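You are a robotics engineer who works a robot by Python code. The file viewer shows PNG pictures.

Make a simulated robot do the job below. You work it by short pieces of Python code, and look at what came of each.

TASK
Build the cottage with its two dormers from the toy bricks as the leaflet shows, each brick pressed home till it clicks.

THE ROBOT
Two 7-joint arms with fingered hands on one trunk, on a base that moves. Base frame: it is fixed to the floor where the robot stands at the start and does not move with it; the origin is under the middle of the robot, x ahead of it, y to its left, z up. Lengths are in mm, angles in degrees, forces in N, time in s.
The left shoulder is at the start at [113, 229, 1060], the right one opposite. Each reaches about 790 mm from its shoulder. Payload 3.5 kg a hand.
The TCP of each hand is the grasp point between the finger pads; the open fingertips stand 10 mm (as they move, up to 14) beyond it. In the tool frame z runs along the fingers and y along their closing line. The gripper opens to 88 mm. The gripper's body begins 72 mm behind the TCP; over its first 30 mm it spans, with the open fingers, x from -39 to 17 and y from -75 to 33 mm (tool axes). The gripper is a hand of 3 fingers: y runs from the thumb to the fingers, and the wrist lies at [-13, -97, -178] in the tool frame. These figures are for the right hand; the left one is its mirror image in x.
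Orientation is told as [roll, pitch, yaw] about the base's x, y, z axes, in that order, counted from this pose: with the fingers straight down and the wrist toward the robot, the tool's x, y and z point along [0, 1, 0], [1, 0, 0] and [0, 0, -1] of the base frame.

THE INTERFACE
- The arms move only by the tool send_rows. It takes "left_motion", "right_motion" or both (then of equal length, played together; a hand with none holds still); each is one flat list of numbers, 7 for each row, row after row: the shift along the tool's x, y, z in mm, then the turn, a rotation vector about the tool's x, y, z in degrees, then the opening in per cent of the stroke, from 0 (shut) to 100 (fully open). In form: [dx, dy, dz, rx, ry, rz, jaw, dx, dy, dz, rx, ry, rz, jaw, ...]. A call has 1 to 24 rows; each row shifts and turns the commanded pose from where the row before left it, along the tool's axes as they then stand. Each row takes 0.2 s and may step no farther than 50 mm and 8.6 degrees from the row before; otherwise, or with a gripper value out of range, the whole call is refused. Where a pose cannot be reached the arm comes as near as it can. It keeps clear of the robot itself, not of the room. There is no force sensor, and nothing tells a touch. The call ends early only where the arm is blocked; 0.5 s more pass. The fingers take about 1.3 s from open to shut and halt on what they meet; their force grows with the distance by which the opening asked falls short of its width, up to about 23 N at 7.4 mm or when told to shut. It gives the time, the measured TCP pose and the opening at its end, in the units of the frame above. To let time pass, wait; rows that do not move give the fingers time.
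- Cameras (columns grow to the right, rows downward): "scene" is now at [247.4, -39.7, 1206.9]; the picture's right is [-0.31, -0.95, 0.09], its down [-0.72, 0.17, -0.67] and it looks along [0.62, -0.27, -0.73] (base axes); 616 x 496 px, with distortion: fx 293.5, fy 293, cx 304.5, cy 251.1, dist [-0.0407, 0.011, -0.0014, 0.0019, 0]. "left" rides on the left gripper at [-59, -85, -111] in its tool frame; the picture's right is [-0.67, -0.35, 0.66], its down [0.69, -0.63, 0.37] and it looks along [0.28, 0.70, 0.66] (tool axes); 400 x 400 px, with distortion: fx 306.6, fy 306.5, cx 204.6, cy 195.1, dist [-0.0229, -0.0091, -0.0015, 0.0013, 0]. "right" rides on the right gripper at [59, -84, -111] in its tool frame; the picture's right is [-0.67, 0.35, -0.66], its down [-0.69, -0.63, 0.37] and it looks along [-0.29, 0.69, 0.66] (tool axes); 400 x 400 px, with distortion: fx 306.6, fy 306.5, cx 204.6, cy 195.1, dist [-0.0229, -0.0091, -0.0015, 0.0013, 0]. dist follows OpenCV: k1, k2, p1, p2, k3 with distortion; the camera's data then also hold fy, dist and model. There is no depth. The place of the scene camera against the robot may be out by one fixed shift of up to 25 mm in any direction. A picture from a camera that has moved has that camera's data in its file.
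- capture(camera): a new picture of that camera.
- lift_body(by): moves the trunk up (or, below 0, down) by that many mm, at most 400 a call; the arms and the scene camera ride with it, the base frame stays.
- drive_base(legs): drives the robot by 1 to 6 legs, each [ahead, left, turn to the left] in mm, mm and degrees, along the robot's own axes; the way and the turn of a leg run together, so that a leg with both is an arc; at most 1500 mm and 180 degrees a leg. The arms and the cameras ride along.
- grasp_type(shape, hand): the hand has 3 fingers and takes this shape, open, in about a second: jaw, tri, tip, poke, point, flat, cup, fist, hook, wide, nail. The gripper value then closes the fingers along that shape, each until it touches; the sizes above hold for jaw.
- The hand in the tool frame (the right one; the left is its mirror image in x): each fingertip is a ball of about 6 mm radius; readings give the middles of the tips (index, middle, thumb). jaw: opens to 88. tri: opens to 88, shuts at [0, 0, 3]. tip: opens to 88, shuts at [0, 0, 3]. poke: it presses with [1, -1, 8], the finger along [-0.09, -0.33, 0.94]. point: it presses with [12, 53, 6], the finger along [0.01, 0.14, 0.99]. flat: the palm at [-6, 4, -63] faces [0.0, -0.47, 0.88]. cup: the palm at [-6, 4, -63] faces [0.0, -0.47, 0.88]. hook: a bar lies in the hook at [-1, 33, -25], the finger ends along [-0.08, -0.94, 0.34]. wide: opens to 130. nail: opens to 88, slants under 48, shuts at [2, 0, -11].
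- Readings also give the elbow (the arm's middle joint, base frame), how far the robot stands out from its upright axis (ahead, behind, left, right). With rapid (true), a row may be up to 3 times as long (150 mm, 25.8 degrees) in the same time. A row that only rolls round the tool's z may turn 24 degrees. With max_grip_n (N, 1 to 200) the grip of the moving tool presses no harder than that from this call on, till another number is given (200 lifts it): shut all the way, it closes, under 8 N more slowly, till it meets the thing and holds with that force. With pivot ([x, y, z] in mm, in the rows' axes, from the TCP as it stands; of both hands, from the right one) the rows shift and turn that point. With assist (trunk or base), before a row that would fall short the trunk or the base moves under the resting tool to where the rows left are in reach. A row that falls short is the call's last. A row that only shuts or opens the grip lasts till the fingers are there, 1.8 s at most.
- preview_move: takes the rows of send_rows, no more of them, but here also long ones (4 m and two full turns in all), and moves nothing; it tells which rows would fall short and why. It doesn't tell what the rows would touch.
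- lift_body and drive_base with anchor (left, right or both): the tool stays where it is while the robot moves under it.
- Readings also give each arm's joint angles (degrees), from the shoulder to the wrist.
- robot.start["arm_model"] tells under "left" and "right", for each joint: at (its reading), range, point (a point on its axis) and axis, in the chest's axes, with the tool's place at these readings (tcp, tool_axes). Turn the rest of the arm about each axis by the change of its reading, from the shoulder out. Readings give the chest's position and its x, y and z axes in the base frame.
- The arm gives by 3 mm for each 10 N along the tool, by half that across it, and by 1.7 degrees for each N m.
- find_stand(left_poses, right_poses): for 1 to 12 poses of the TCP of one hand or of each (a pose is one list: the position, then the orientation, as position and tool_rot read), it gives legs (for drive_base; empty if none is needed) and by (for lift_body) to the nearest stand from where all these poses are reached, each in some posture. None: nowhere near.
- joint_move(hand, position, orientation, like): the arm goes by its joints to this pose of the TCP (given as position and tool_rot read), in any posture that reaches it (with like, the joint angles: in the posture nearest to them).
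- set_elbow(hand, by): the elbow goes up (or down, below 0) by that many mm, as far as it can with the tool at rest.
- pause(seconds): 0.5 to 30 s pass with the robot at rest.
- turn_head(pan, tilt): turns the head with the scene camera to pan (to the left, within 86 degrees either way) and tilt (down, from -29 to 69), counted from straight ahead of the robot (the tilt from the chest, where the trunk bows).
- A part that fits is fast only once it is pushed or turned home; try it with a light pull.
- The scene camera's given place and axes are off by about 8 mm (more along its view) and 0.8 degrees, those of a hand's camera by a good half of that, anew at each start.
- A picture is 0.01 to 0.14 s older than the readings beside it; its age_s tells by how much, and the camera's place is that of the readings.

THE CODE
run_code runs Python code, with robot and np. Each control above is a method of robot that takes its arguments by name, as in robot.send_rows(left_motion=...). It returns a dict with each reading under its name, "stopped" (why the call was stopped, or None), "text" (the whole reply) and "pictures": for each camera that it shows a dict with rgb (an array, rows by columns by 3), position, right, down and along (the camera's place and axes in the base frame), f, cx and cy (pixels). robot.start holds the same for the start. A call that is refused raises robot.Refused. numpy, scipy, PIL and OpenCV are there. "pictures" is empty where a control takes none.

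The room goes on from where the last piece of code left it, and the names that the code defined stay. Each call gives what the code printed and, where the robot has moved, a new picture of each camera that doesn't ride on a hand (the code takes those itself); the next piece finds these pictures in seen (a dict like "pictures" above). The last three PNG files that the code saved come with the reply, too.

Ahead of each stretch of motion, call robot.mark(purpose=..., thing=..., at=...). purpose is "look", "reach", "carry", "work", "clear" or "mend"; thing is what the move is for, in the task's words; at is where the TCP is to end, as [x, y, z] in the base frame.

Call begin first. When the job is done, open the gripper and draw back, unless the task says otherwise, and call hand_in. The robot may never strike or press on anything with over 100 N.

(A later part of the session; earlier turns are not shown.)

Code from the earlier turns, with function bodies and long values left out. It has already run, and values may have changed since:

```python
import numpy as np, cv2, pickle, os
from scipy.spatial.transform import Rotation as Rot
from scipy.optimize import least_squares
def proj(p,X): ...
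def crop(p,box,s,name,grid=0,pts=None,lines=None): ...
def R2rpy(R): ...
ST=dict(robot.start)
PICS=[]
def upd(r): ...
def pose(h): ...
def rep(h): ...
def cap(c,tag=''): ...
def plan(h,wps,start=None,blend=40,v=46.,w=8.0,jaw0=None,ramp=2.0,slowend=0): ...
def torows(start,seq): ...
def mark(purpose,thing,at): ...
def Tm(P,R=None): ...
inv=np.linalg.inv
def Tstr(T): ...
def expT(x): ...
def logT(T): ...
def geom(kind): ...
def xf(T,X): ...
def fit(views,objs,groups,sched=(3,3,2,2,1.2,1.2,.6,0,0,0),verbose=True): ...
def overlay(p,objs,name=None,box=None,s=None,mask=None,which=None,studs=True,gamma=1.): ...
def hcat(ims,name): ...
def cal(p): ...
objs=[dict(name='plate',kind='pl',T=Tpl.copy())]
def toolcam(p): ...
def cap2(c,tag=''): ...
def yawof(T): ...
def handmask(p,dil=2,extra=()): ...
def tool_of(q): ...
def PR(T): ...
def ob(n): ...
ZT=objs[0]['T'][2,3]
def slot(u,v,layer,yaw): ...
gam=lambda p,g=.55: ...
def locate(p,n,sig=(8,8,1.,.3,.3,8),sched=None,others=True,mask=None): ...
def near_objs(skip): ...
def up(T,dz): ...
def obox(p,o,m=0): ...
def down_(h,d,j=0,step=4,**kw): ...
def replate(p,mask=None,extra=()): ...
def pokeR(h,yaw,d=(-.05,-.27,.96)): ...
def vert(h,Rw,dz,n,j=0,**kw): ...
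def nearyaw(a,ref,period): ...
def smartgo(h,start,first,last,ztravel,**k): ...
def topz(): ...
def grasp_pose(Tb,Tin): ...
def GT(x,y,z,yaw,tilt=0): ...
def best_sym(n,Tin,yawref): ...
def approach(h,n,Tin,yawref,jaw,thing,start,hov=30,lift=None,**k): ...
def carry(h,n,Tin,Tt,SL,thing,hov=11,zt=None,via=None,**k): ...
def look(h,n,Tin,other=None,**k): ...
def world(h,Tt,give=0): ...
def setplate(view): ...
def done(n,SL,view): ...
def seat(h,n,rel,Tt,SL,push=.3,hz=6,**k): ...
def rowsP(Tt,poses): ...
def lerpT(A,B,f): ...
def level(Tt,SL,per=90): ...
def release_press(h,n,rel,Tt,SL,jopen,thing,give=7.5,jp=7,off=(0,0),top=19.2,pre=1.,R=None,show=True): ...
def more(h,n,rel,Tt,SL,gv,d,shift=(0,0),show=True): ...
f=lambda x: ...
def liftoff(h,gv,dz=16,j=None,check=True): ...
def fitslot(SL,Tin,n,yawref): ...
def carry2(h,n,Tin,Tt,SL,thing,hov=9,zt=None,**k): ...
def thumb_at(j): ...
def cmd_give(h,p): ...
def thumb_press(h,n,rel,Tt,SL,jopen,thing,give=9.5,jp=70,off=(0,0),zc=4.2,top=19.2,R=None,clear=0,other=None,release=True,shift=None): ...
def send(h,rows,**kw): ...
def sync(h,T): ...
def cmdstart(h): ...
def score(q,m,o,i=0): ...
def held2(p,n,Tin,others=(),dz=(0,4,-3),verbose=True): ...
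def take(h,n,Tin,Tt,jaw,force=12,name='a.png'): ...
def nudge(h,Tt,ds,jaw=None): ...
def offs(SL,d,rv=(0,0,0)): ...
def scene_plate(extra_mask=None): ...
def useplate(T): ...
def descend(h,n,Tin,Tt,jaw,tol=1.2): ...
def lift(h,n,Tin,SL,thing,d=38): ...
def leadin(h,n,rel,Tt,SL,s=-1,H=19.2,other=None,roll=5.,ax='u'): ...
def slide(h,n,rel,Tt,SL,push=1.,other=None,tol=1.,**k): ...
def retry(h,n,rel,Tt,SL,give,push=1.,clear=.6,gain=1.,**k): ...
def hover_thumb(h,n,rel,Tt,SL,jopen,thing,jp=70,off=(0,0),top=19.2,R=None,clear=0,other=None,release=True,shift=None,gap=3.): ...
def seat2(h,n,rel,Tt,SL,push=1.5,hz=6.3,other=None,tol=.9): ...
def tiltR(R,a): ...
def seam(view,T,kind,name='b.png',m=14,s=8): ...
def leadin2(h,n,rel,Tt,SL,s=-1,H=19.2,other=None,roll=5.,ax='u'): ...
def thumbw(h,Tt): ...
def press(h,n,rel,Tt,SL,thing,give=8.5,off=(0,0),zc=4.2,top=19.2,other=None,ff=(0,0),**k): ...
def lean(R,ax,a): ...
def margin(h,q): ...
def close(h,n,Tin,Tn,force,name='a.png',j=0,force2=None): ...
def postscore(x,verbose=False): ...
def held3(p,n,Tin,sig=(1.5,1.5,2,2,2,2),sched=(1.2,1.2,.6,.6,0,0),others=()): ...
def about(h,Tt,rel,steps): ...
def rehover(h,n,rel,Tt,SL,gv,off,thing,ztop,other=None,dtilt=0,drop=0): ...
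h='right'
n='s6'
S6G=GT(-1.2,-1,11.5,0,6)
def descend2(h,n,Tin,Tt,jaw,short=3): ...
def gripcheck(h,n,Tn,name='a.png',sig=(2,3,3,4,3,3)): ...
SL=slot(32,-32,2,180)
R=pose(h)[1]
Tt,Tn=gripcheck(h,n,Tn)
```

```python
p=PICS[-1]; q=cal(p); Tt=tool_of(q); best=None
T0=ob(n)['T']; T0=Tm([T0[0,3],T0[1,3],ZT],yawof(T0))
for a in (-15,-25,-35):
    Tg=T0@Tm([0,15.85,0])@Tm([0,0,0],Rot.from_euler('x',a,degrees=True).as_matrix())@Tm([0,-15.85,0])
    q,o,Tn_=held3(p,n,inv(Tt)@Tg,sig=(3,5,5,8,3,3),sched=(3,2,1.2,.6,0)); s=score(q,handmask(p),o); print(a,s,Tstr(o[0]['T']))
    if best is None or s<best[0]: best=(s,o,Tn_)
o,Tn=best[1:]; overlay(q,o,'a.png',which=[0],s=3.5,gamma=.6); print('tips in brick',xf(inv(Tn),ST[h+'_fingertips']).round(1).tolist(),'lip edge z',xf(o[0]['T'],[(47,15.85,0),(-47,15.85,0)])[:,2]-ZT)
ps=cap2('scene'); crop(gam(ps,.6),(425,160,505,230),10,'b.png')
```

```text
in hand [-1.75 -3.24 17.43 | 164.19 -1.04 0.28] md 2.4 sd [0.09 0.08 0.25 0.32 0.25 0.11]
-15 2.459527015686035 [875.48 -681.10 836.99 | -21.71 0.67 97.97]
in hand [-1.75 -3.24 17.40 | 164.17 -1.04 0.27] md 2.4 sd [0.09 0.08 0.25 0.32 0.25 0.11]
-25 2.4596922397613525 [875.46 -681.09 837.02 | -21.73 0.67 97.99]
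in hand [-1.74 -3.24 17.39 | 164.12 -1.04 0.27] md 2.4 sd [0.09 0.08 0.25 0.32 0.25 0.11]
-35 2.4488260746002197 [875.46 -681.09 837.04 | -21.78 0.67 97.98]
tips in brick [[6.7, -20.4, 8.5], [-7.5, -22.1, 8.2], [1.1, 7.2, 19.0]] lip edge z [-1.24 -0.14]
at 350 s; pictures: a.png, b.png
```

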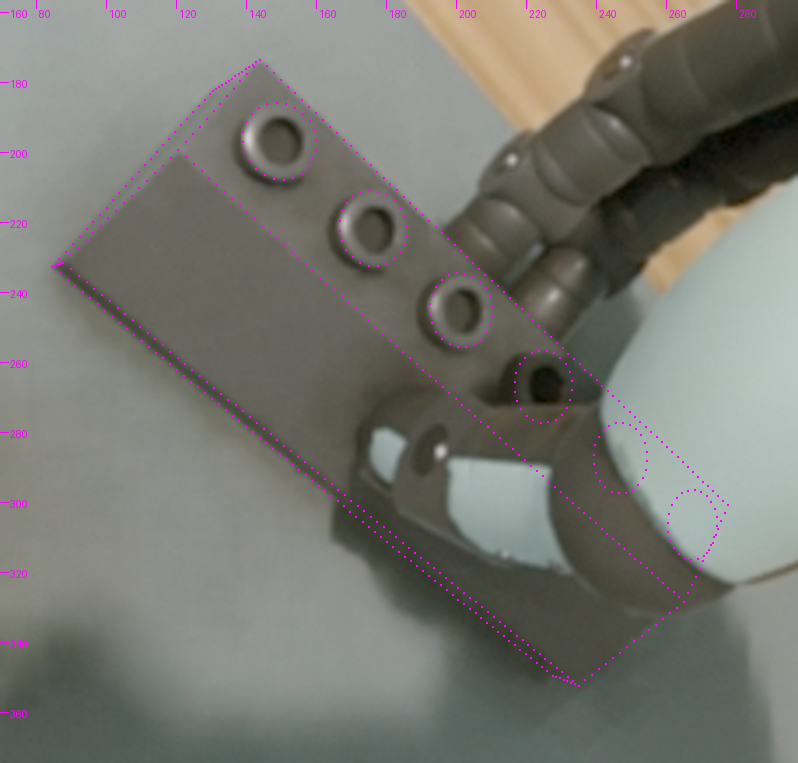

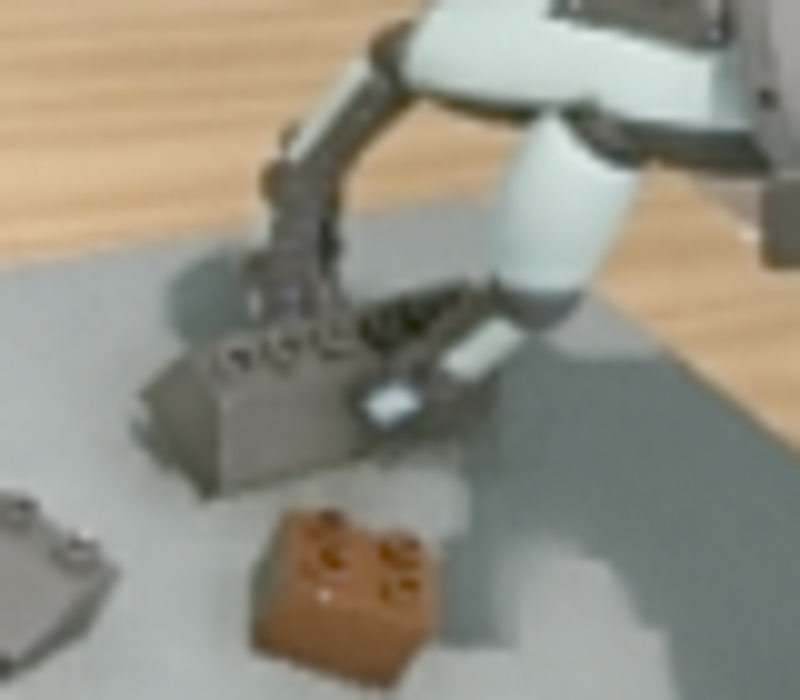

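```python
S6G=GT(-1.2,-2,9.3,0,4); mark('mend','long roof slope of step 6',(T0@inv(S6G))[:3,3]); R=pose(h)[1]
send(h,[list(R.T@np.array([0,0,x]))+[rx,0,0,j] for x,rx,j in ((-3,0,22),(-3,.5,32),(-1.5,.7,42),(-.5,.8,47))]); rep(h)
ob(n)['T']=T0.copy()
p=cap2(h,'at '+n); q,o=locate(p,n,sig=(4,4,3,.5,.5,3),sched=(3,2,1.2,.6,0)); ob(n)['T']=o[0]['T']; Tt=tool_of(q); Tn=inv(Tt)@o[0]['T']; print('in tool',Tstr(Tn))
print('tips in brick',xf(inv(Tn),ST[h+'_fingertips'])); overlay(q,o,'a.png',which=[0],s=3.5,gamma=.6)
```

```text
right t 351.5 P [878.0, -679.6, 845.9] rot [0.1, -3.9, 8.2] w 41.6 tips [[5.3, 28.0, 3.2], [-9.8, 27.6, 3.7], [0.1, -29.4, 3.6]] q [72.9, 69.8, -38.2, 33.1, 116.7, -68.8, -18.1] stopped None
s6 [876.90 -680.90 831.53 | 0.35 0.21 98.37] moved [-0.01 -0.37 -0.32  0.35  0.21  0.01] sd [0.08 0.16 0.17 0.34 0.24 0.21] last 0.01 md 2.2 n 10534
in tool [-0.51 -1.34 14.26 | -175.76 -0.31 -0.19]
tips in brick [[  5.65 -28.46  13.23]
 [ -9.45 -28.05  12.61]
 [  0.65  28.77   8.56]]
at 352 s; pictures: scene, a.png
```

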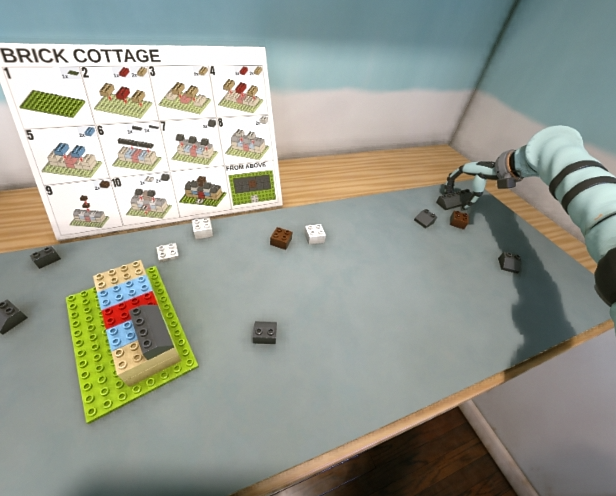

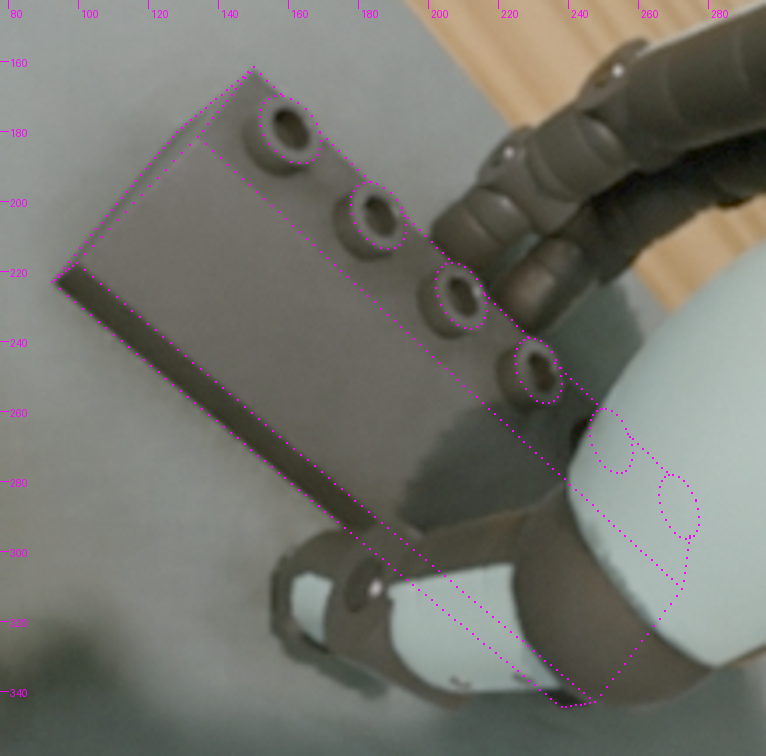

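```python
Rt=Tt[:3,:3]; yw=Rt[:,1]*[1,1,0]
send(h,[list(Rt.T@(yw*a+[0,0,z]))+[0,0,0,47] for a,z in ((2.5,-2.5),(.5,-2.3))]); rep(h)
p=cap2(h,'at '+n); q,o=locate(p,n,sig=(4,4,3,.5,.5,3),sched=(2,1.2,.6,0)); ob(n)['T']=o[0]['T']; Tt=tool_of(q); Tn=inv(Tt)@o[0]['T']; print('in tool',Tstr(Tn))
print('tips in brick',xf(inv(Tn),ST[h+'_fingertips']),cmd_give(h,p)); overlay(q,o,'a.png',which=[0],s=3.5,gamma=.6)
```

```text
right t 354.6 P [881.0, -680.0, 843.1] rot [0.2, -3.9, 8.1] w 42.6 tips [[5.1, 26.3, 2.9], [-10.0, 27.0, 2.9], [1.2, -27.7, 3.1]] q [73.8, 68.5, -38.1, 30.7, 116.5, -68.8, -19.4] stopped None
s6 [876.65 -681.08 831.78 | 0.53 0.14 98.63] moved [-0.15  0.28  0.25  0.18 -0.07  0.26] sd [0.07 0.14 0.15 0.34 0.2  0.17] last 0.03 md 2.2 n 10511
in tool [-0.85 -3.94 11.04 | -175.63 -0.23 -0.34]
tips in brick [[  5.74 -29.56  10.45]
 [ -9.37 -30.18  10.44]
 [  2.16  24.29   6.12]] [-1.51  0.24  0.01]
at 357 s; pictures: scene, a.png
```

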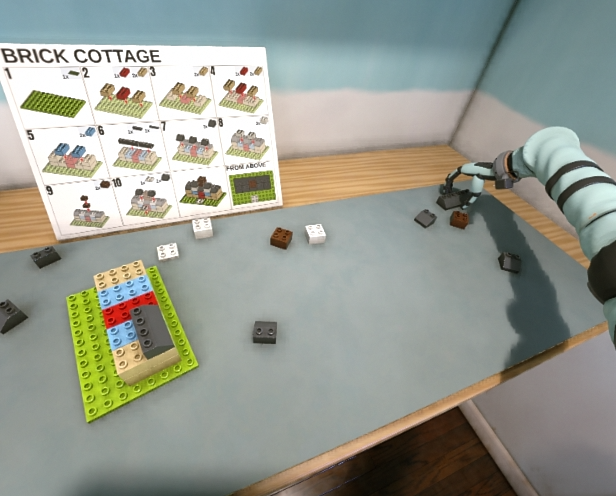

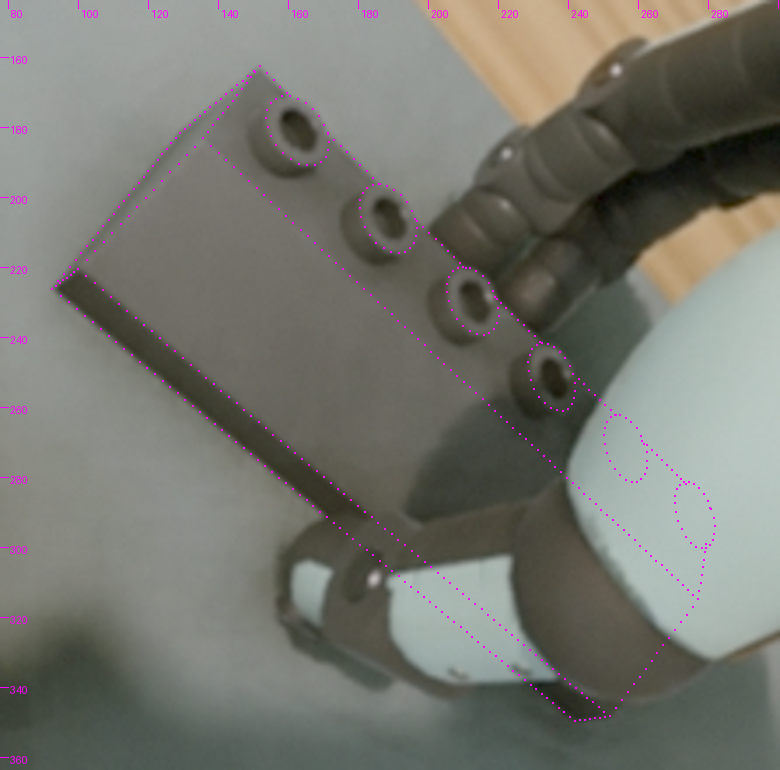

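```python
send(h,[list(Rt.T@[0,0,-1.2])+[0,0,0,47],[0,0,0,0,0,0,0]],max_grip_n=9); rep(h)
Tt,Tn=gripcheck(h,n,Tm([0,0,0])@Tn); print(cmd_give(h,PICS[-1]))
```

```text
right t 360.4 P [883.0, -678.5, 844.3] rot [0.1, -3.7, 8.2] w 27.5 tips [[4.9, 17.3, 3.4], [-8.8, 17.1, 3.8], [0.2, -23.7, 3.3]] q [74.2, 68.2, -38.2, 30.1, 116.3, -69.0, -19.7] stopped None
in hand [-1.22 -3.90 10.56 | -175.31 -0.23 -0.25] md 2.1 sd [0.08 0.17 0.18 0.49 0.24 0.18]
tips apart 40.9 world [877.61 -681.13 832.18 | 0.90 0.13 98.43]
tips in brick [[6.0, -20.6, 8.9], [-7.7, -20.3, 8.4], [1.5, 20.3, 5.6]]
[-0.47  0.17  0.39]
at 363 s; pictures: scene, a.png
```

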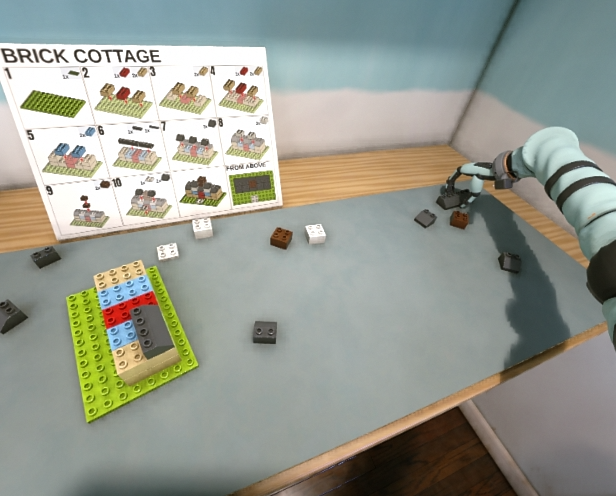

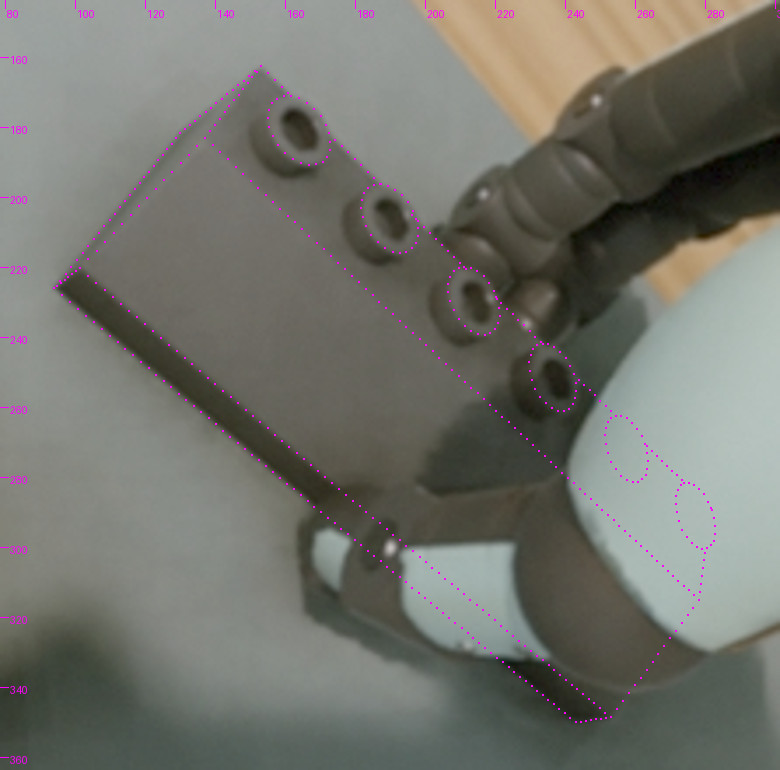

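```python
mark('carry','long roof slope of step 6',(objs[0]['T']@SL@inv(Tn))[:3,3]); R=pose(h)[1]
send(h,[list(R.T@np.array([0,0,x]))+[0,0,0,0] for x in (2.5,4,5)]); rep(h)
Tt,Tn=gripcheck(h,n,Tn,sig=(2,3,3,6,3,3))
```

```text
right t 363.9 P [883.1, -680.5, 854.4] rot [0.2, -3.9, 8.2] w 23.2 tips [[6.2, 12.9, 2.8], [-8.7, 14.6, 2.3], [-0.2, -16.9, 2.5]] q [75.8, 68.3, -38.1, 29.1, 116.2, -70.4, -19.4] stopped None
in hand [-2.21 -0.59 15.01 | -168.08 -2.44 -1.87] md 4.4 sd [0.21 0.75 0.61 1.36 0.55 0.51]
tips apart 30.6 world [882.73 -682.96 838.61 | 7.93 2.39 99.92]
tips in brick [[7.4, -10.9, 15.1], [-7.5, -12.1, 15.2], [2.0, 18.5, 9.0]]
at 364 s; pictures: scene, a.png
```

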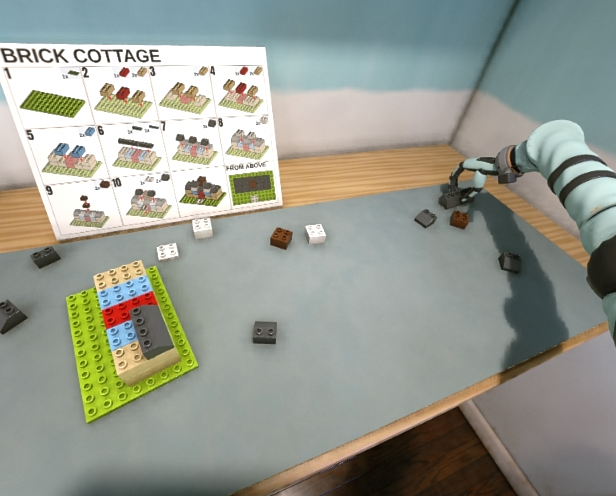

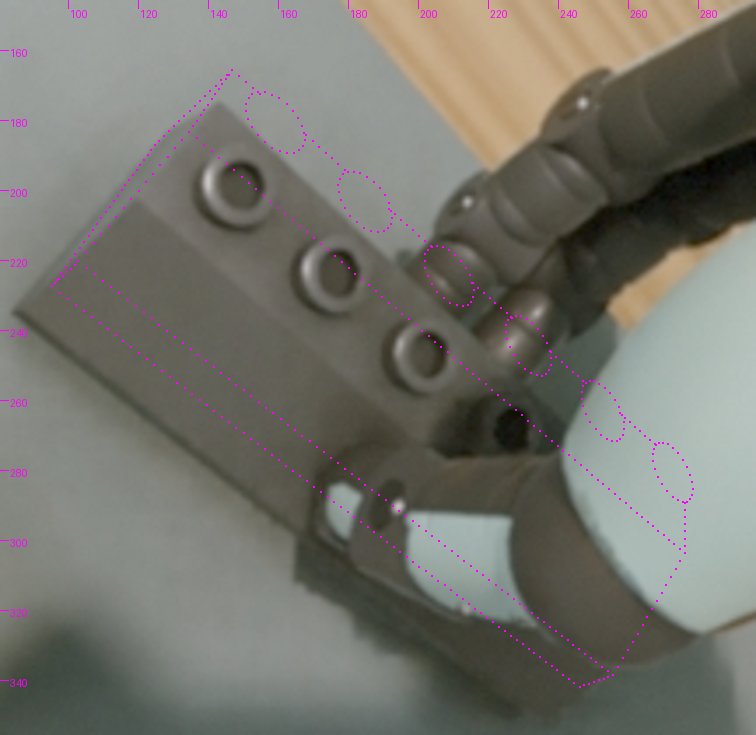

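```python
def rolled(p,n,guesses,T0=None):
    q=cal(p); Tt=tool_of(q); best=None
    for Tg in guesses:
        q,o,Tn_=held3(p,n,Tg,sig=(3,5,5,8,3,3),sched=(3,2,1.2,.6,0)); s=score(q,handmask(p),o)
        if best is None or s<best[0]: best=(s,o,Tn_)
    o,Tn=best[1:]; A=geom(ob(n)['kind'])[3][0]; overlay(q,o,'a.png',which=[0],s=3.5,gamma=.6)
    print('world',Tstr(o[0]['T']),'md %.1f'%best[0],'tips in brick',xf(inv(Tn),ST[p['cam']+'_fingertips']).round(1).tolist(),'lip edge z',xf(o[0]['T'],[(A,15.85,0),(-A,15.85,0)])[:,2]-ZT); return Tt,Tn
Tt,Tn=rolled(PICS[-1],n,[GT(-1.7,-3.2,17,0,-16)])
```

```text
in hand [-0.89 -7.99 14.57 | 168.77 -0.03 -0.11] md 3.2 sd [0.1  0.11 0.26 0.41 0.26 0.15]
world [875.20 -682.71 838.53 | -15.21 -0.14 98.33] md 3.2 tips in brick [[7.0, -22.8, 7.5], [-7.9, -24.5, 7.6], [0.7, 6.4, 13.6]] lip edge z [2.65 2.41]
at 364 s; pictures: a.png
```

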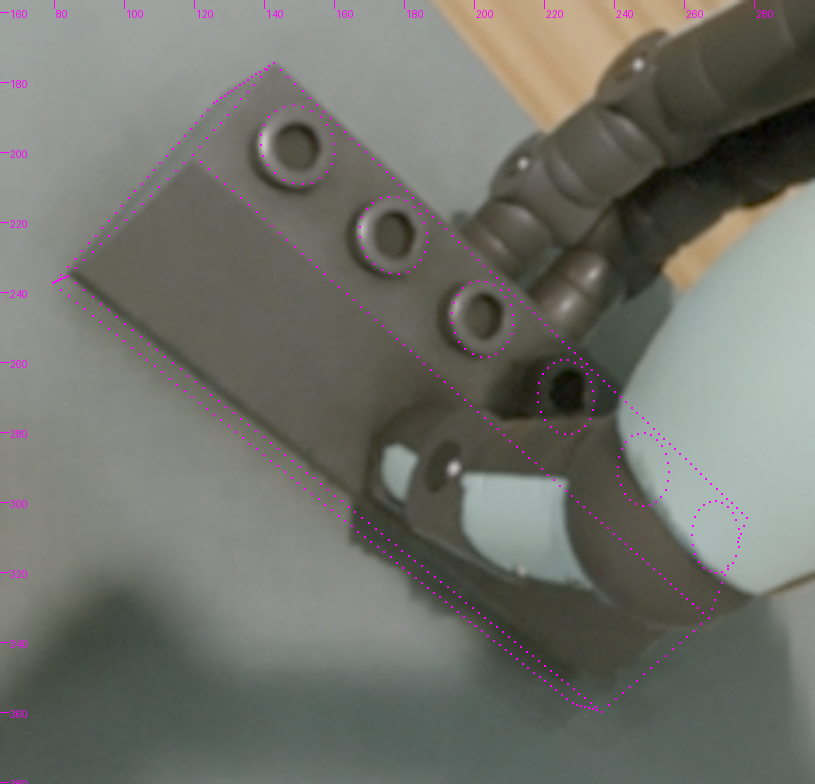

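```python
p=PICS[-1]
for g in (GT(-1.7,-4.2,16.5,0,-17),GT(-1.7,-3.2,18,0,-20),GT(-2,-3,18,0,-15)):
    q,o,Tn_=held3(p,n,g,sig=(2,2,2,4,2,2),sched=(1.2,.6,0)); print(Tstr(o[0]['T']),xf(inv(Tn_),ST['right_fingertips']).round(1).tolist(),xf(o[0]['T'],[(47,15.85,0),(-47,15.85,0)])[:,2]-ZT)
Tn=Tn_; overlay(q,o,'a.png',which=[0],s=3.5,gamma=.6)
```

```text
in hand [-1.34 -4.11 15.83 | 163.03 -0.42 -1.14] md 2.4 sd [0.09 0.08 0.25 0.32 0.24 0.12]
[879.18 -682.60 837.54 | -20.96 0.32 99.33] [[7.1, -20.2, 7.5], [-7.8, -21.7, 7.5], [1.3, 8.3, 16.5]] [-0.24  0.29]
in hand [-1.35 -4.08 15.87 | 163.02 -0.40 -1.16] md 2.4 sd [0.09 0.08 0.25 0.32 0.24 0.12]
[879.22 -682.59 837.50 | -20.97 0.30 99.35] [[7.1, -20.2, 7.5], [-7.8, -21.7, 7.5], [1.3, 8.3, 16.5]] [-0.26  0.23]
in hand [-1.35 -4.08 15.90 | 163.07 -0.40 -1.15] md 2.4 sd [0.09 0.08 0.25 0.32 0.24 0.12]
[879.22 -682.60 837.48 | -20.92 0.30 99.35] [[7.1, -20.2, 7.6], [-7.8, -21.7, 7.6], [1.3, 8.3, 16.6]] [-0.28  0.22]
at 364 s; pictures: a.png
```

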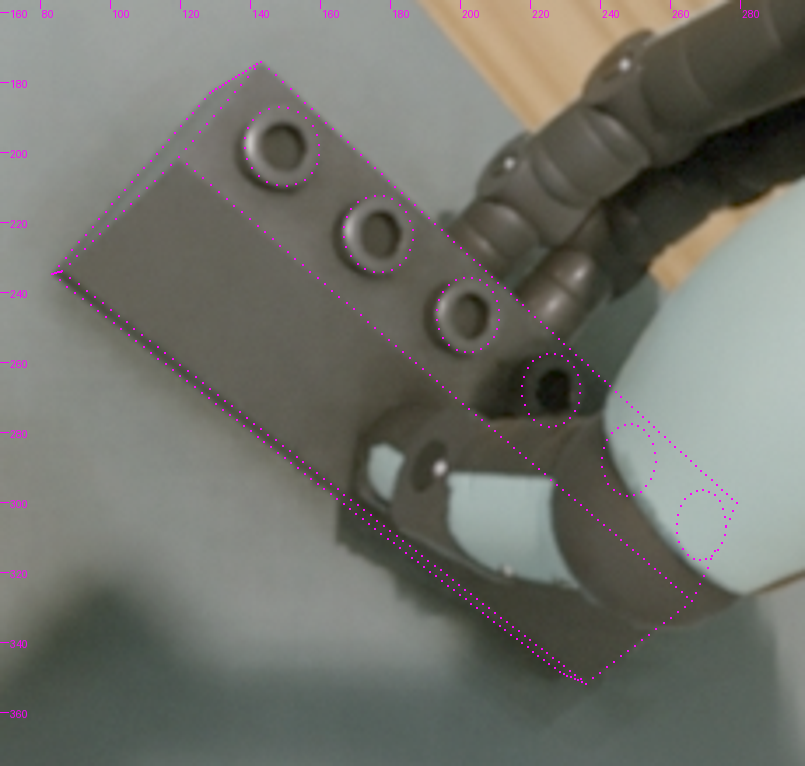

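```python
R=pose(h)[1]
send(h,[list(R.T@np.array([0,0,x]))+[0,0,0,0] for x in (2.5,3.5)]); rep(h)
p=cap2(h,'wedge')
for g in (Tn,Tm([0,0,2.5])@Tn@Tm([0,0,0],Rot.from_euler('x',-10,degrees=True).as_matrix())):
    q,o,Tn_=held3(p,n,g,sig=(2,2,2,5,2,2),sched=(2,1.2,.6,0)); print(Tstr(o[0]['T']),xf(inv(Tn_),ST['right_fingertips']).round(1).tolist(),xf(o[0]['T'],[(47,15.85,0),(-47,15.85,0)])[:,2]-ZT)
overlay(q,o,'a.png',which=[0],s=3.5,gamma=.6)
ps=cap2('scene'); crop(gam(ps,.6),(425,160,505,230),10,'b.png')
```

```text
right t 366.9 P [880.3, -680.2, 857.5] rot [0.1, -3.9, 8.2] w 19.9 tips [[4.8, 12.0, 2.7], [-9.7, 13.1, 2.0], [-0.1, -16.2, 1.9]] q [75.2, 69.3, -38.0, 31.1, 116.2, -70.6, -18.0] stopped None
in hand [-1.36 -4.93 16.61 | 161.41 -0.45 -0.38] md 2.6 sd [0.09 0.07 0.24 0.3  0.23 0.1 ]
[876.44 -681.45 840.24 | -22.40 0.39 98.64] [[5.9, -20.5, 7.8], [-8.6, -21.7, 8.1], [1.2, 6.0, 17.5]] [2.03 2.67]
in hand [-1.35 -4.89 16.68 | 161.39 -0.39 -0.41] md 2.6 sd [0.09 0.07 0.24 0.3  0.23 0.1 ]
[876.49 -681.43 840.17 | -22.42 0.33 98.67] [[5.9, -20.5, 7.9], [-8.6, -21.7, 8.1], [1.2, 6.0, 17.6]] [2.01 2.54]
at 369 s; pictures: scene, a.png, b.png
```

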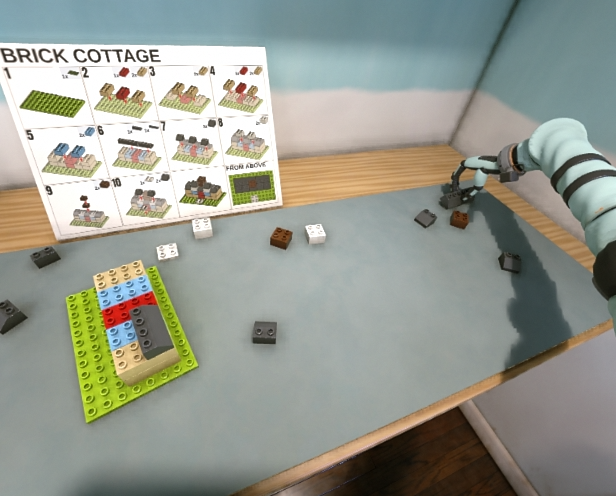

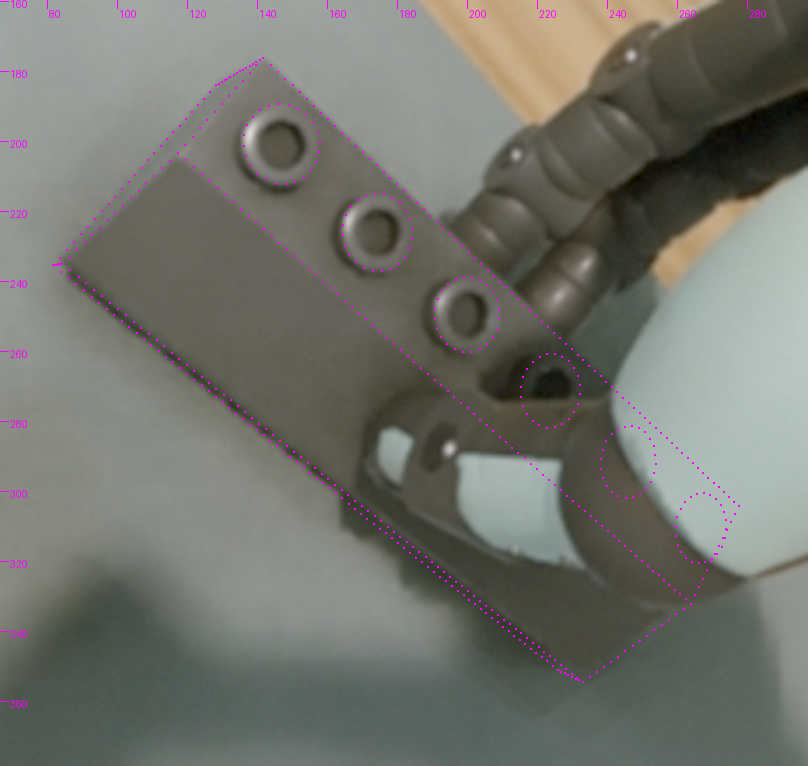

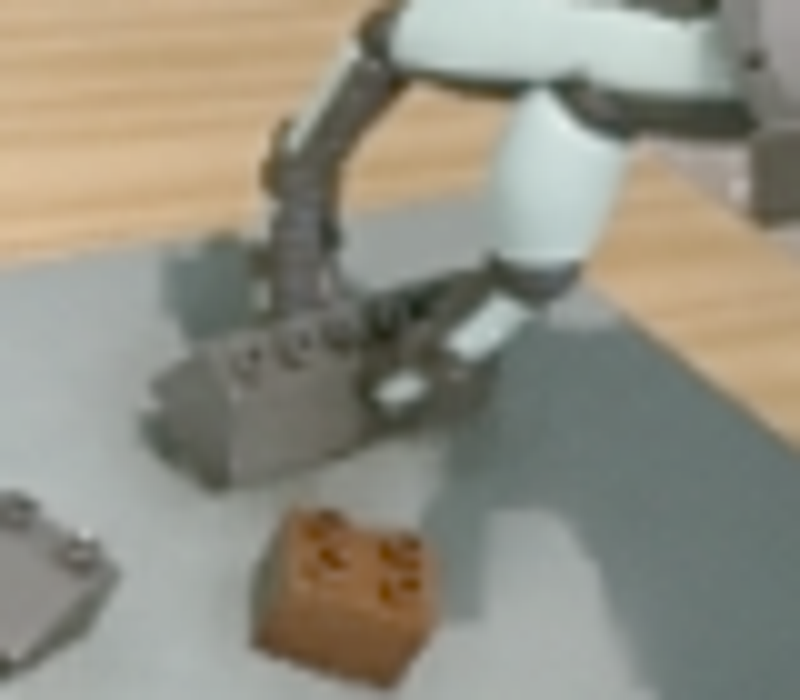

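```python
Tn=Tn_.copy(); R=pose(h)[1]
send(h,[list(R.T@np.array([0,0,x]))+[0,0,0,0] for x in (3,5,4)]); rep(h)
for k in range(2):
    p=cap2(h,'wedge'); q,o,Tn=held3(p,n,Tn,sig=(2,2,2,5,2,2),sched=(2,1.2,.6,0)); print(ST['clock'],Tstr(o[0]['T']),xf(inv(Tn),ST['right_fingertips']).round(1).tolist(),xf(o[0]['T'],[(47,15.85,0),(-47,15.85,0)])[:,2]-ZT)
overlay(q,o,'a.png',which=[0],s=3.5,gamma=.6); Tt=tool_of(q)
```

```text
right t 372.3 P [881.6, -679.9, 870.7] rot [0.0, -3.9, 8.3] w 16.4 tips [[5.8, 10.6, 3.1], [-9.3, 11.6, 3.3], [-0.1, -16.2, 1.9]] q [76.6, 69.8, -38.0, 31.2, 115.9, -72.1, -16.8] stopped None
in hand [-0.53 -6.98 17.55 | 164.32 0.34 -1.58] md 3.3 sd [0.13 0.07 0.28 0.34 0.3  0.11]
372.3 [874.79 -682.06 852.51 | -19.53 -0.35 99.82] [[5.9, -21.0, 9.1], [-9.2, -21.5, 8.8], [0.8, 4.6, 17.5]] [15.64 15.07]
in hand [-0.34 -7.00 17.57 | 164.40 0.71 -1.83] md 3.5 sd [0.13 0.07 0.28 0.34 0.31 0.11]
372.3 [874.78 -681.72 852.59 | -19.47 -0.72 100.11] [[5.8, -21.0, 9.1], [-9.4, -21.5, 8.9], [0.7, 4.6, 17.6]] [16.05 14.87]
at 375 s; pictures: scene, a.png
```

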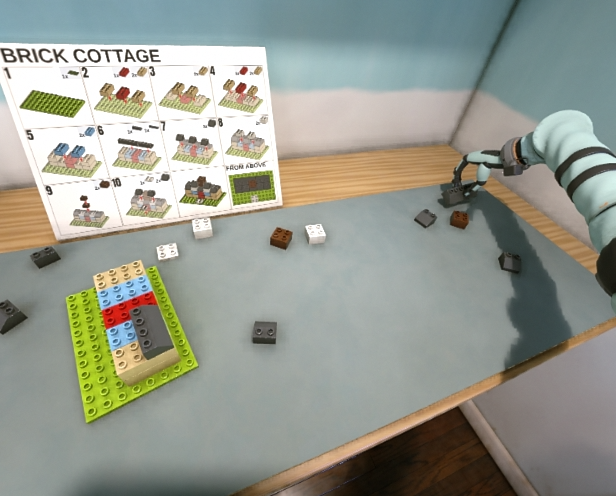

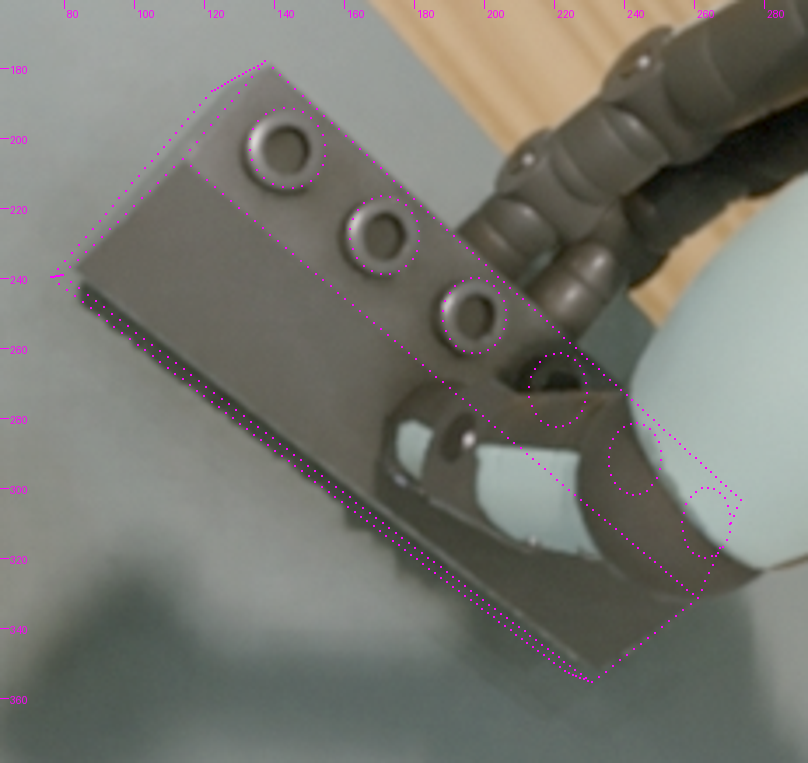

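```python
for k in range(2):
    p=cap2(h,'wedge'); rep(h)
    q,o,Tn_=held3(p,n,GT(-1.4,-5.5,17.5,-.4,-21),sig=(1,1.5,1.5,4,1,1.5),sched=(.6,0)); print(Tstr(o[0]['T']),xf(inv(Tn_),ST['right_fingertips']).round(1).tolist(),xf(o[0]['T'],[(47,15.85,0),(-47,15.85,0)])[:,2]-ZT)
overlay(q,o,'a.png',which=[0],s=3.5,gamma=.6); Tt=tool_of(q)
ws=[x for x in PICS if x['tag']=='wedge']; hcat([crop(gam(x,.6),(70,165,250,330),3,None) for x in (ws[0],ws[1],ws[-1])],'b.png')
```

```text
right t 372.3 P [881.6, -679.9, 870.7] rot [0.0, -3.9, 8.3] w 16.4 tips [[5.8, 10.6, 3.1], [-9.3, 11.6, 3.3], [-0.1, -16.2, 1.9]] q [76.6, 69.8, -38.0, 31.2, 115.9, -72.1, -16.8] stopped None
in hand [-1.55 -7.81 16.88 | 163.76 -0.29 -2.84] md 3.6 sd [0.12 0.07 0.3  0.39 0.29 0.11]
[874.10 -683.04 853.22 | -20.12 0.35 101.04] [[6.4, -21.9, 8.0], [-8.8, -22.0, 7.7], [1.8, 3.8, 16.7]] [15.64 16.2 ]
right t 372.3 P [881.6, -679.9, 870.7] rot [0.0, -3.9, 8.3] w 16.4 tips [[5.8, 10.6, 3.1], [-9.3, 11.6, 3.3], [-0.1, -16.2, 1.9]] q [76.6, 69.8, -38.0, 31.2, 115.9, -72.1, -16.8] stopped None
in hand [-0.93 -8.52 16.39 | 164.98 0.82 -1.39] md 3.6 sd [0.11 0.08 0.3  0.39 0.28 0.11]
[873.28 -682.53 853.66 | -18.90 -0.85 99.67] [[6.5, -22.0, 7.7], [-8.7, -22.7, 7.6], [1.2, 3.6, 16.0]] [17.38 15.98]
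at 379 s; pictures: a.png, b.png
```

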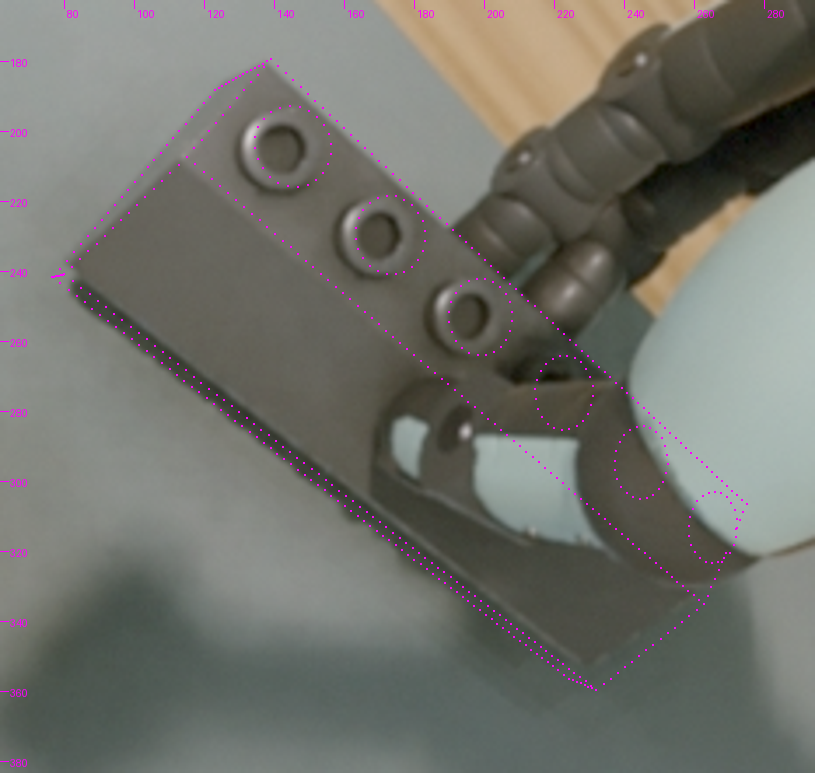

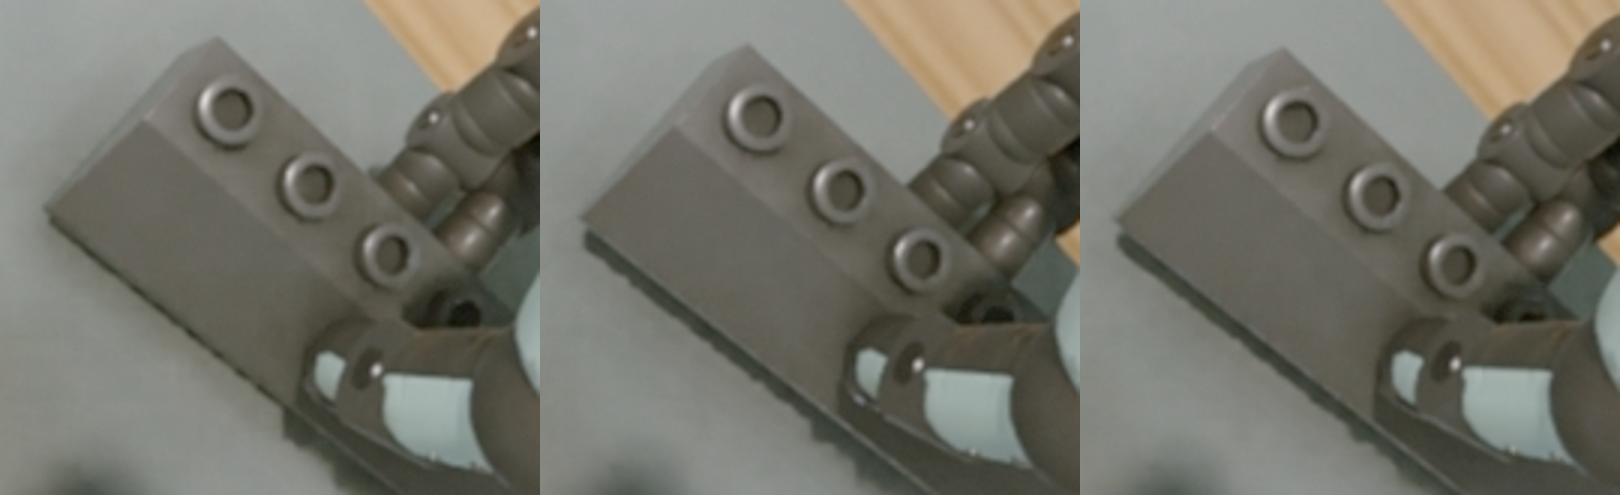

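```python
R=pose(h)[1]
send(h,[list(R.T@np.array([0,0,x]))+[0,0,0,0] for x in (2,2)],max_grip_n=3.5); rep(h)
ws=[cap(h,'wedge2')]; r=upd(robot.pause(seconds=3)); rep(h); ws.append(cap(h,'wedge2'))
hcat([crop(gam(x,.6),(70,165,270,365),4,None,grid=20) for x in ws],'b.png')
```

```text
right t 382.5 P [882.2, -680.9, 875.4] rot [0.1, -3.9, 8.3] w 13.6 tips [[5.4, 11.2, 3.4], [-9.3, 11.6, 3.3], [0.7, -17.2, 3.4]] q [77.4, 69.7, -38.0, 30.5, 115.8, -72.8, -16.8] stopped None
right t 385.8 P [882.2, -680.9, 875.3] rot [0.1, -3.9, 8.3] w 13.6 tips [[5.4, 11.2, 3.4], [-9.3, 11.6, 3.3], [0.7, -17.2, 3.4]] q [77.4, 69.7, -38.0, 30.5, 115.8, -72.8, -16.8] stopped None
at 386 s; pictures: scene, b.png
```

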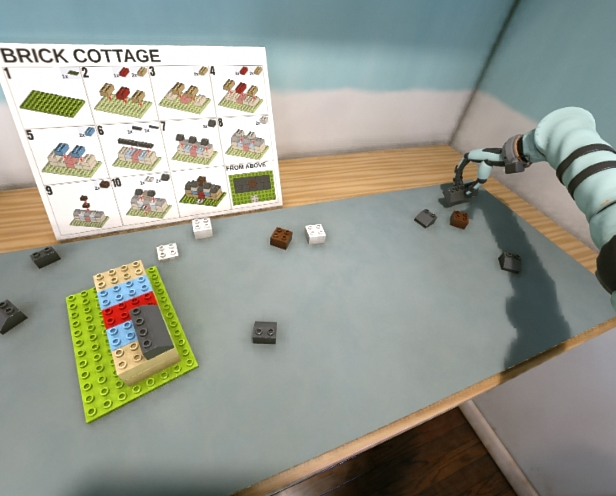

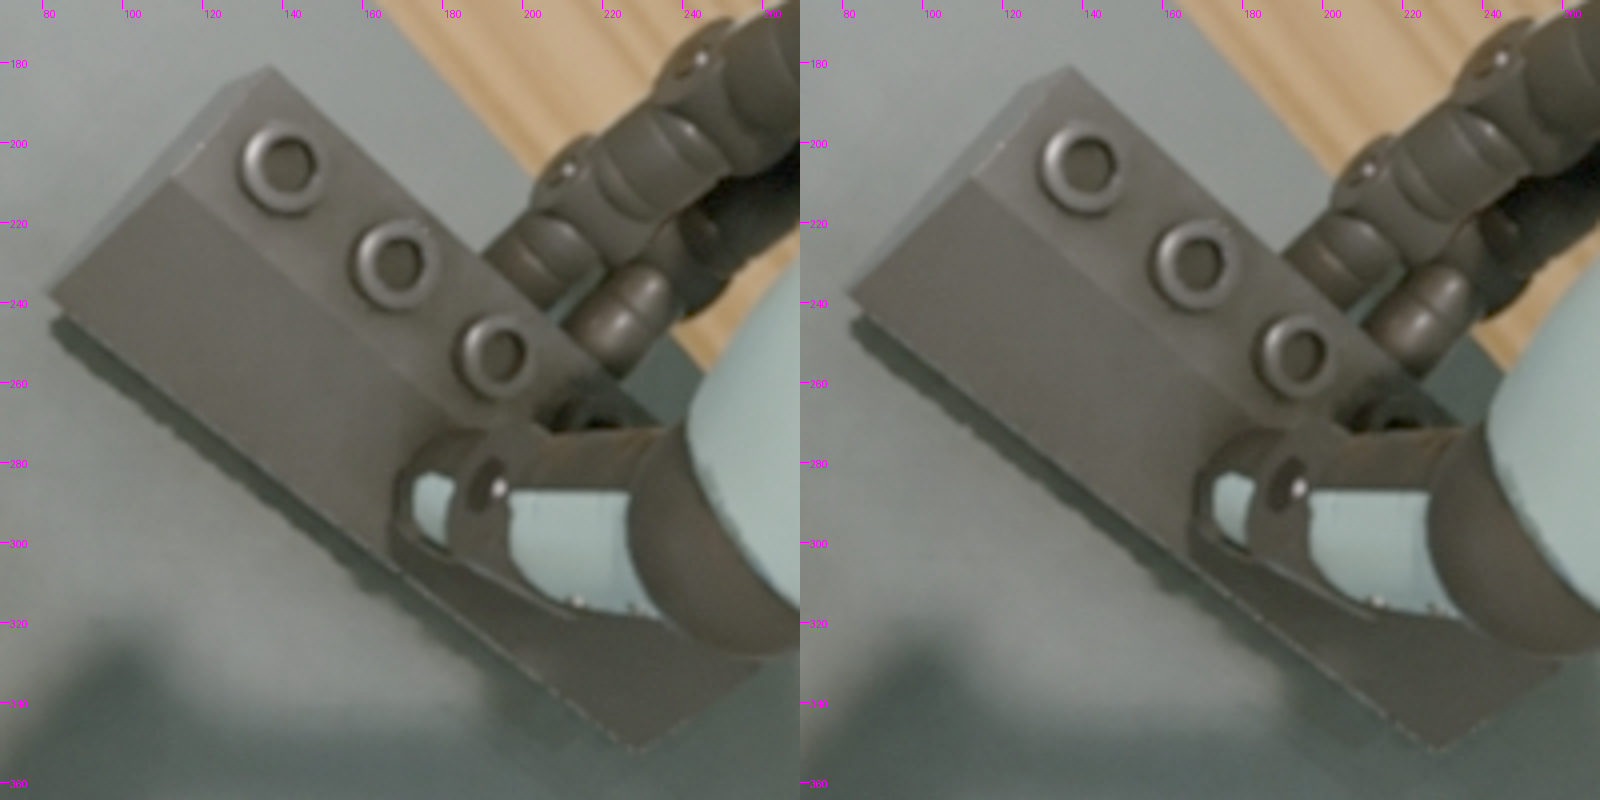

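```python
def pnp(p,X,uv,Tin):
    q=toolcam(p); f=lambda d:(proj(q,xf(Tin@expT(d),X))-uv).ravel(); r=least_squares(f,np.zeros(6)); print('res',np.abs(r.fun).max()); return Tin@expT(r.x)
X=np.array([(47.85,-15.85,19.2),(47.85,0,19.2),(47.85,15.85,6.4),(47.85,-15.85,0),(-47.85,15.85,6.4),(40,-8,23.2),(24,-8,23.2),(8,-8,23.2)])
uv=np.array([(137,180.75),(112.5,209.5),(80.5,237.25),(125,186.25),(229,352.5),(139.75,205.5),(167.75,230.25),(192.75,253.25)])
p=ws[1]; Tn=pnp(p,X,uv,GT(-1.4,-5.5,17.5,-.4,-21)); print(Tstr(Tn),xf(inv(Tn),ST['right_fingertips']).round(1).tolist())
q=cal(p); Tt=tool_of(q); o=[dict(ob(n),T=Tt@Tn)]; m=handmask(p,extra=[[(70,238),(82,240),(229,354),(229,375),(150,330),(70,260)]])
g=[dict(idx=[0],T=o[0]['T'].copy(),sig=(1,1,1,2,1,1),name=n)]; fit([(q,m)],o,g,sched=(.6,0)); Tn2=inv(Tt)@o[0]['T']; print(Tstr(Tn2),xf(inv(Tn2),ST['right_fingertips']).round(1).tolist())
overlay(q,o,'a.png',s=3.5,gamma=.6)
Tg=objs[0]['T']@SL@inv(Tn2); print(Tstr(Tg),R2rpy(Tg[:3,:3]))
```

```text
res 1.2016862697307857
[-1.75 -3.74 20.54 | 156.98 -1.29 -0.65] [[6.6, -20.6, 10.0], [-8.1, -20.7, 9.7], [2.2, 5.6, 21.1]]
s6 [878.43 -681.60 854.73 | -26.59 0.67 99.18] moved [ 0.15 -0.01  1.    0.31 -0.59  0.04] sd [0.12 0.28 0.31 0.71 0.3  0.18] last 0.02 md 2.2 n 8438
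[-1.58 -4.12 19.62 | 157.30 -0.76 -0.92] [[6.5, -20.5, 9.1], [-8.2, -20.6, 8.9], [2.3, 5.8, 20.0]]
[736.25 -0.39 893.16 | -157.29 -0.35 -164.75] [  0.38  22.71 105.4 ]
at 386 s; pictures: a.png
```

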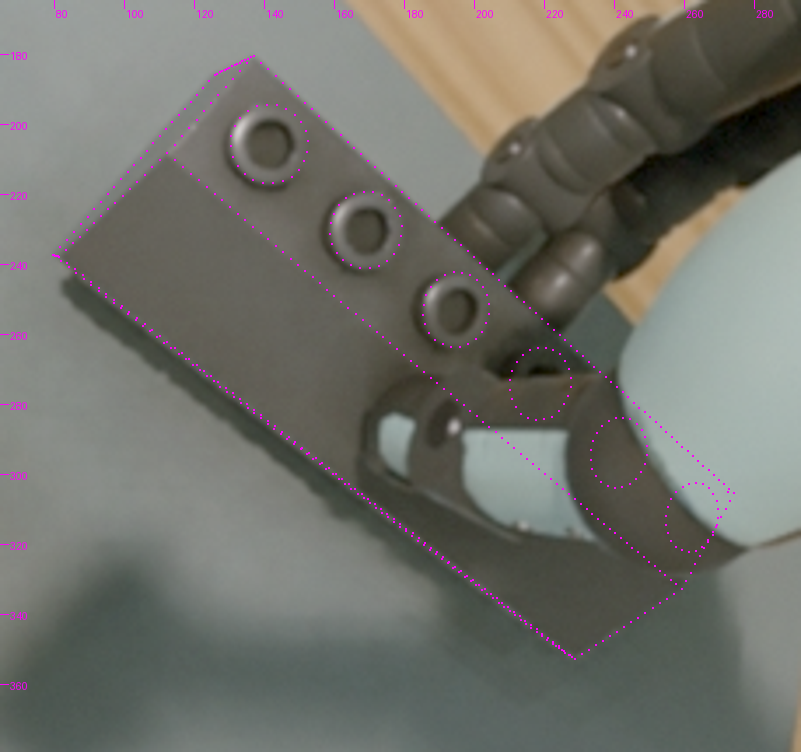

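```python
Tin=Tn2.copy(); sync(h,Tt); mark('carry','long roof slope of step 6',Tg[:3,3])
carry2(h,n,Tin,Tt,offs(SL,[2.5,0,0]),'long roof slope of step 6',hov=30,v=36,w=6)
rel,Tt,views=look(h,n,Tin,sig=(1.5,2,2,3,2,2),sched=(1.2,.6,0)); print('off',rel[:3,3]-SL[:3,3],logT(inv(SL)@rel)[3:]); setplate(views[0])
```

```text
goal [738.65   0.32 893.16] [  0.38  22.71 105.4 ]
24 rows; err [0.05 2.38 0.04]
right t 391.6 P [738.7, 2.7, 923.2] rot [0.2, 23.0, 105.3] w 13.5 tips [[4.6, 9.5, 3.1], [-9.3, 11.6, 3.3], [-0.1, -15.6, 3.6]] q [111.4, 13.5, -61.7, 56.7, 130.7, -110.1, -2.3] stopped None
plate in right [-0.55 -1.4   1.1   0.06 -0.05 -0.  ] sd [0.04 0.05 0.11] last 0.02 md 9.0
plate in left [ 0.33 -0.01 -0.08  0.01  0.04 -0.02] sd [0.04 0.12 0.09] last 0.03 md 8.7
s6 [34.93 -28.39 73.29 | -0.94 -0.30 -178.26] moved [-0.05  0.2  -0.14 -1.31 -0.34  1.81] sd [0.05 0.07 0.08 0.23 0.12 0.09] last 0.02 md 3.5 n 1648
in hand [-1.64 -4.25 19.83 | 156.01 -1.15 -2.72]
tool [33.62 -16.67 89.88 | -156.90 -0.29 178.79]
off [ 2.93  3.61 28.49] [-0.93 -0.31  1.74]
plate [700.82 9.20 832.95 | 0.06 -0.05 16.39]
at 392 s; pictures: scene, a.png
```

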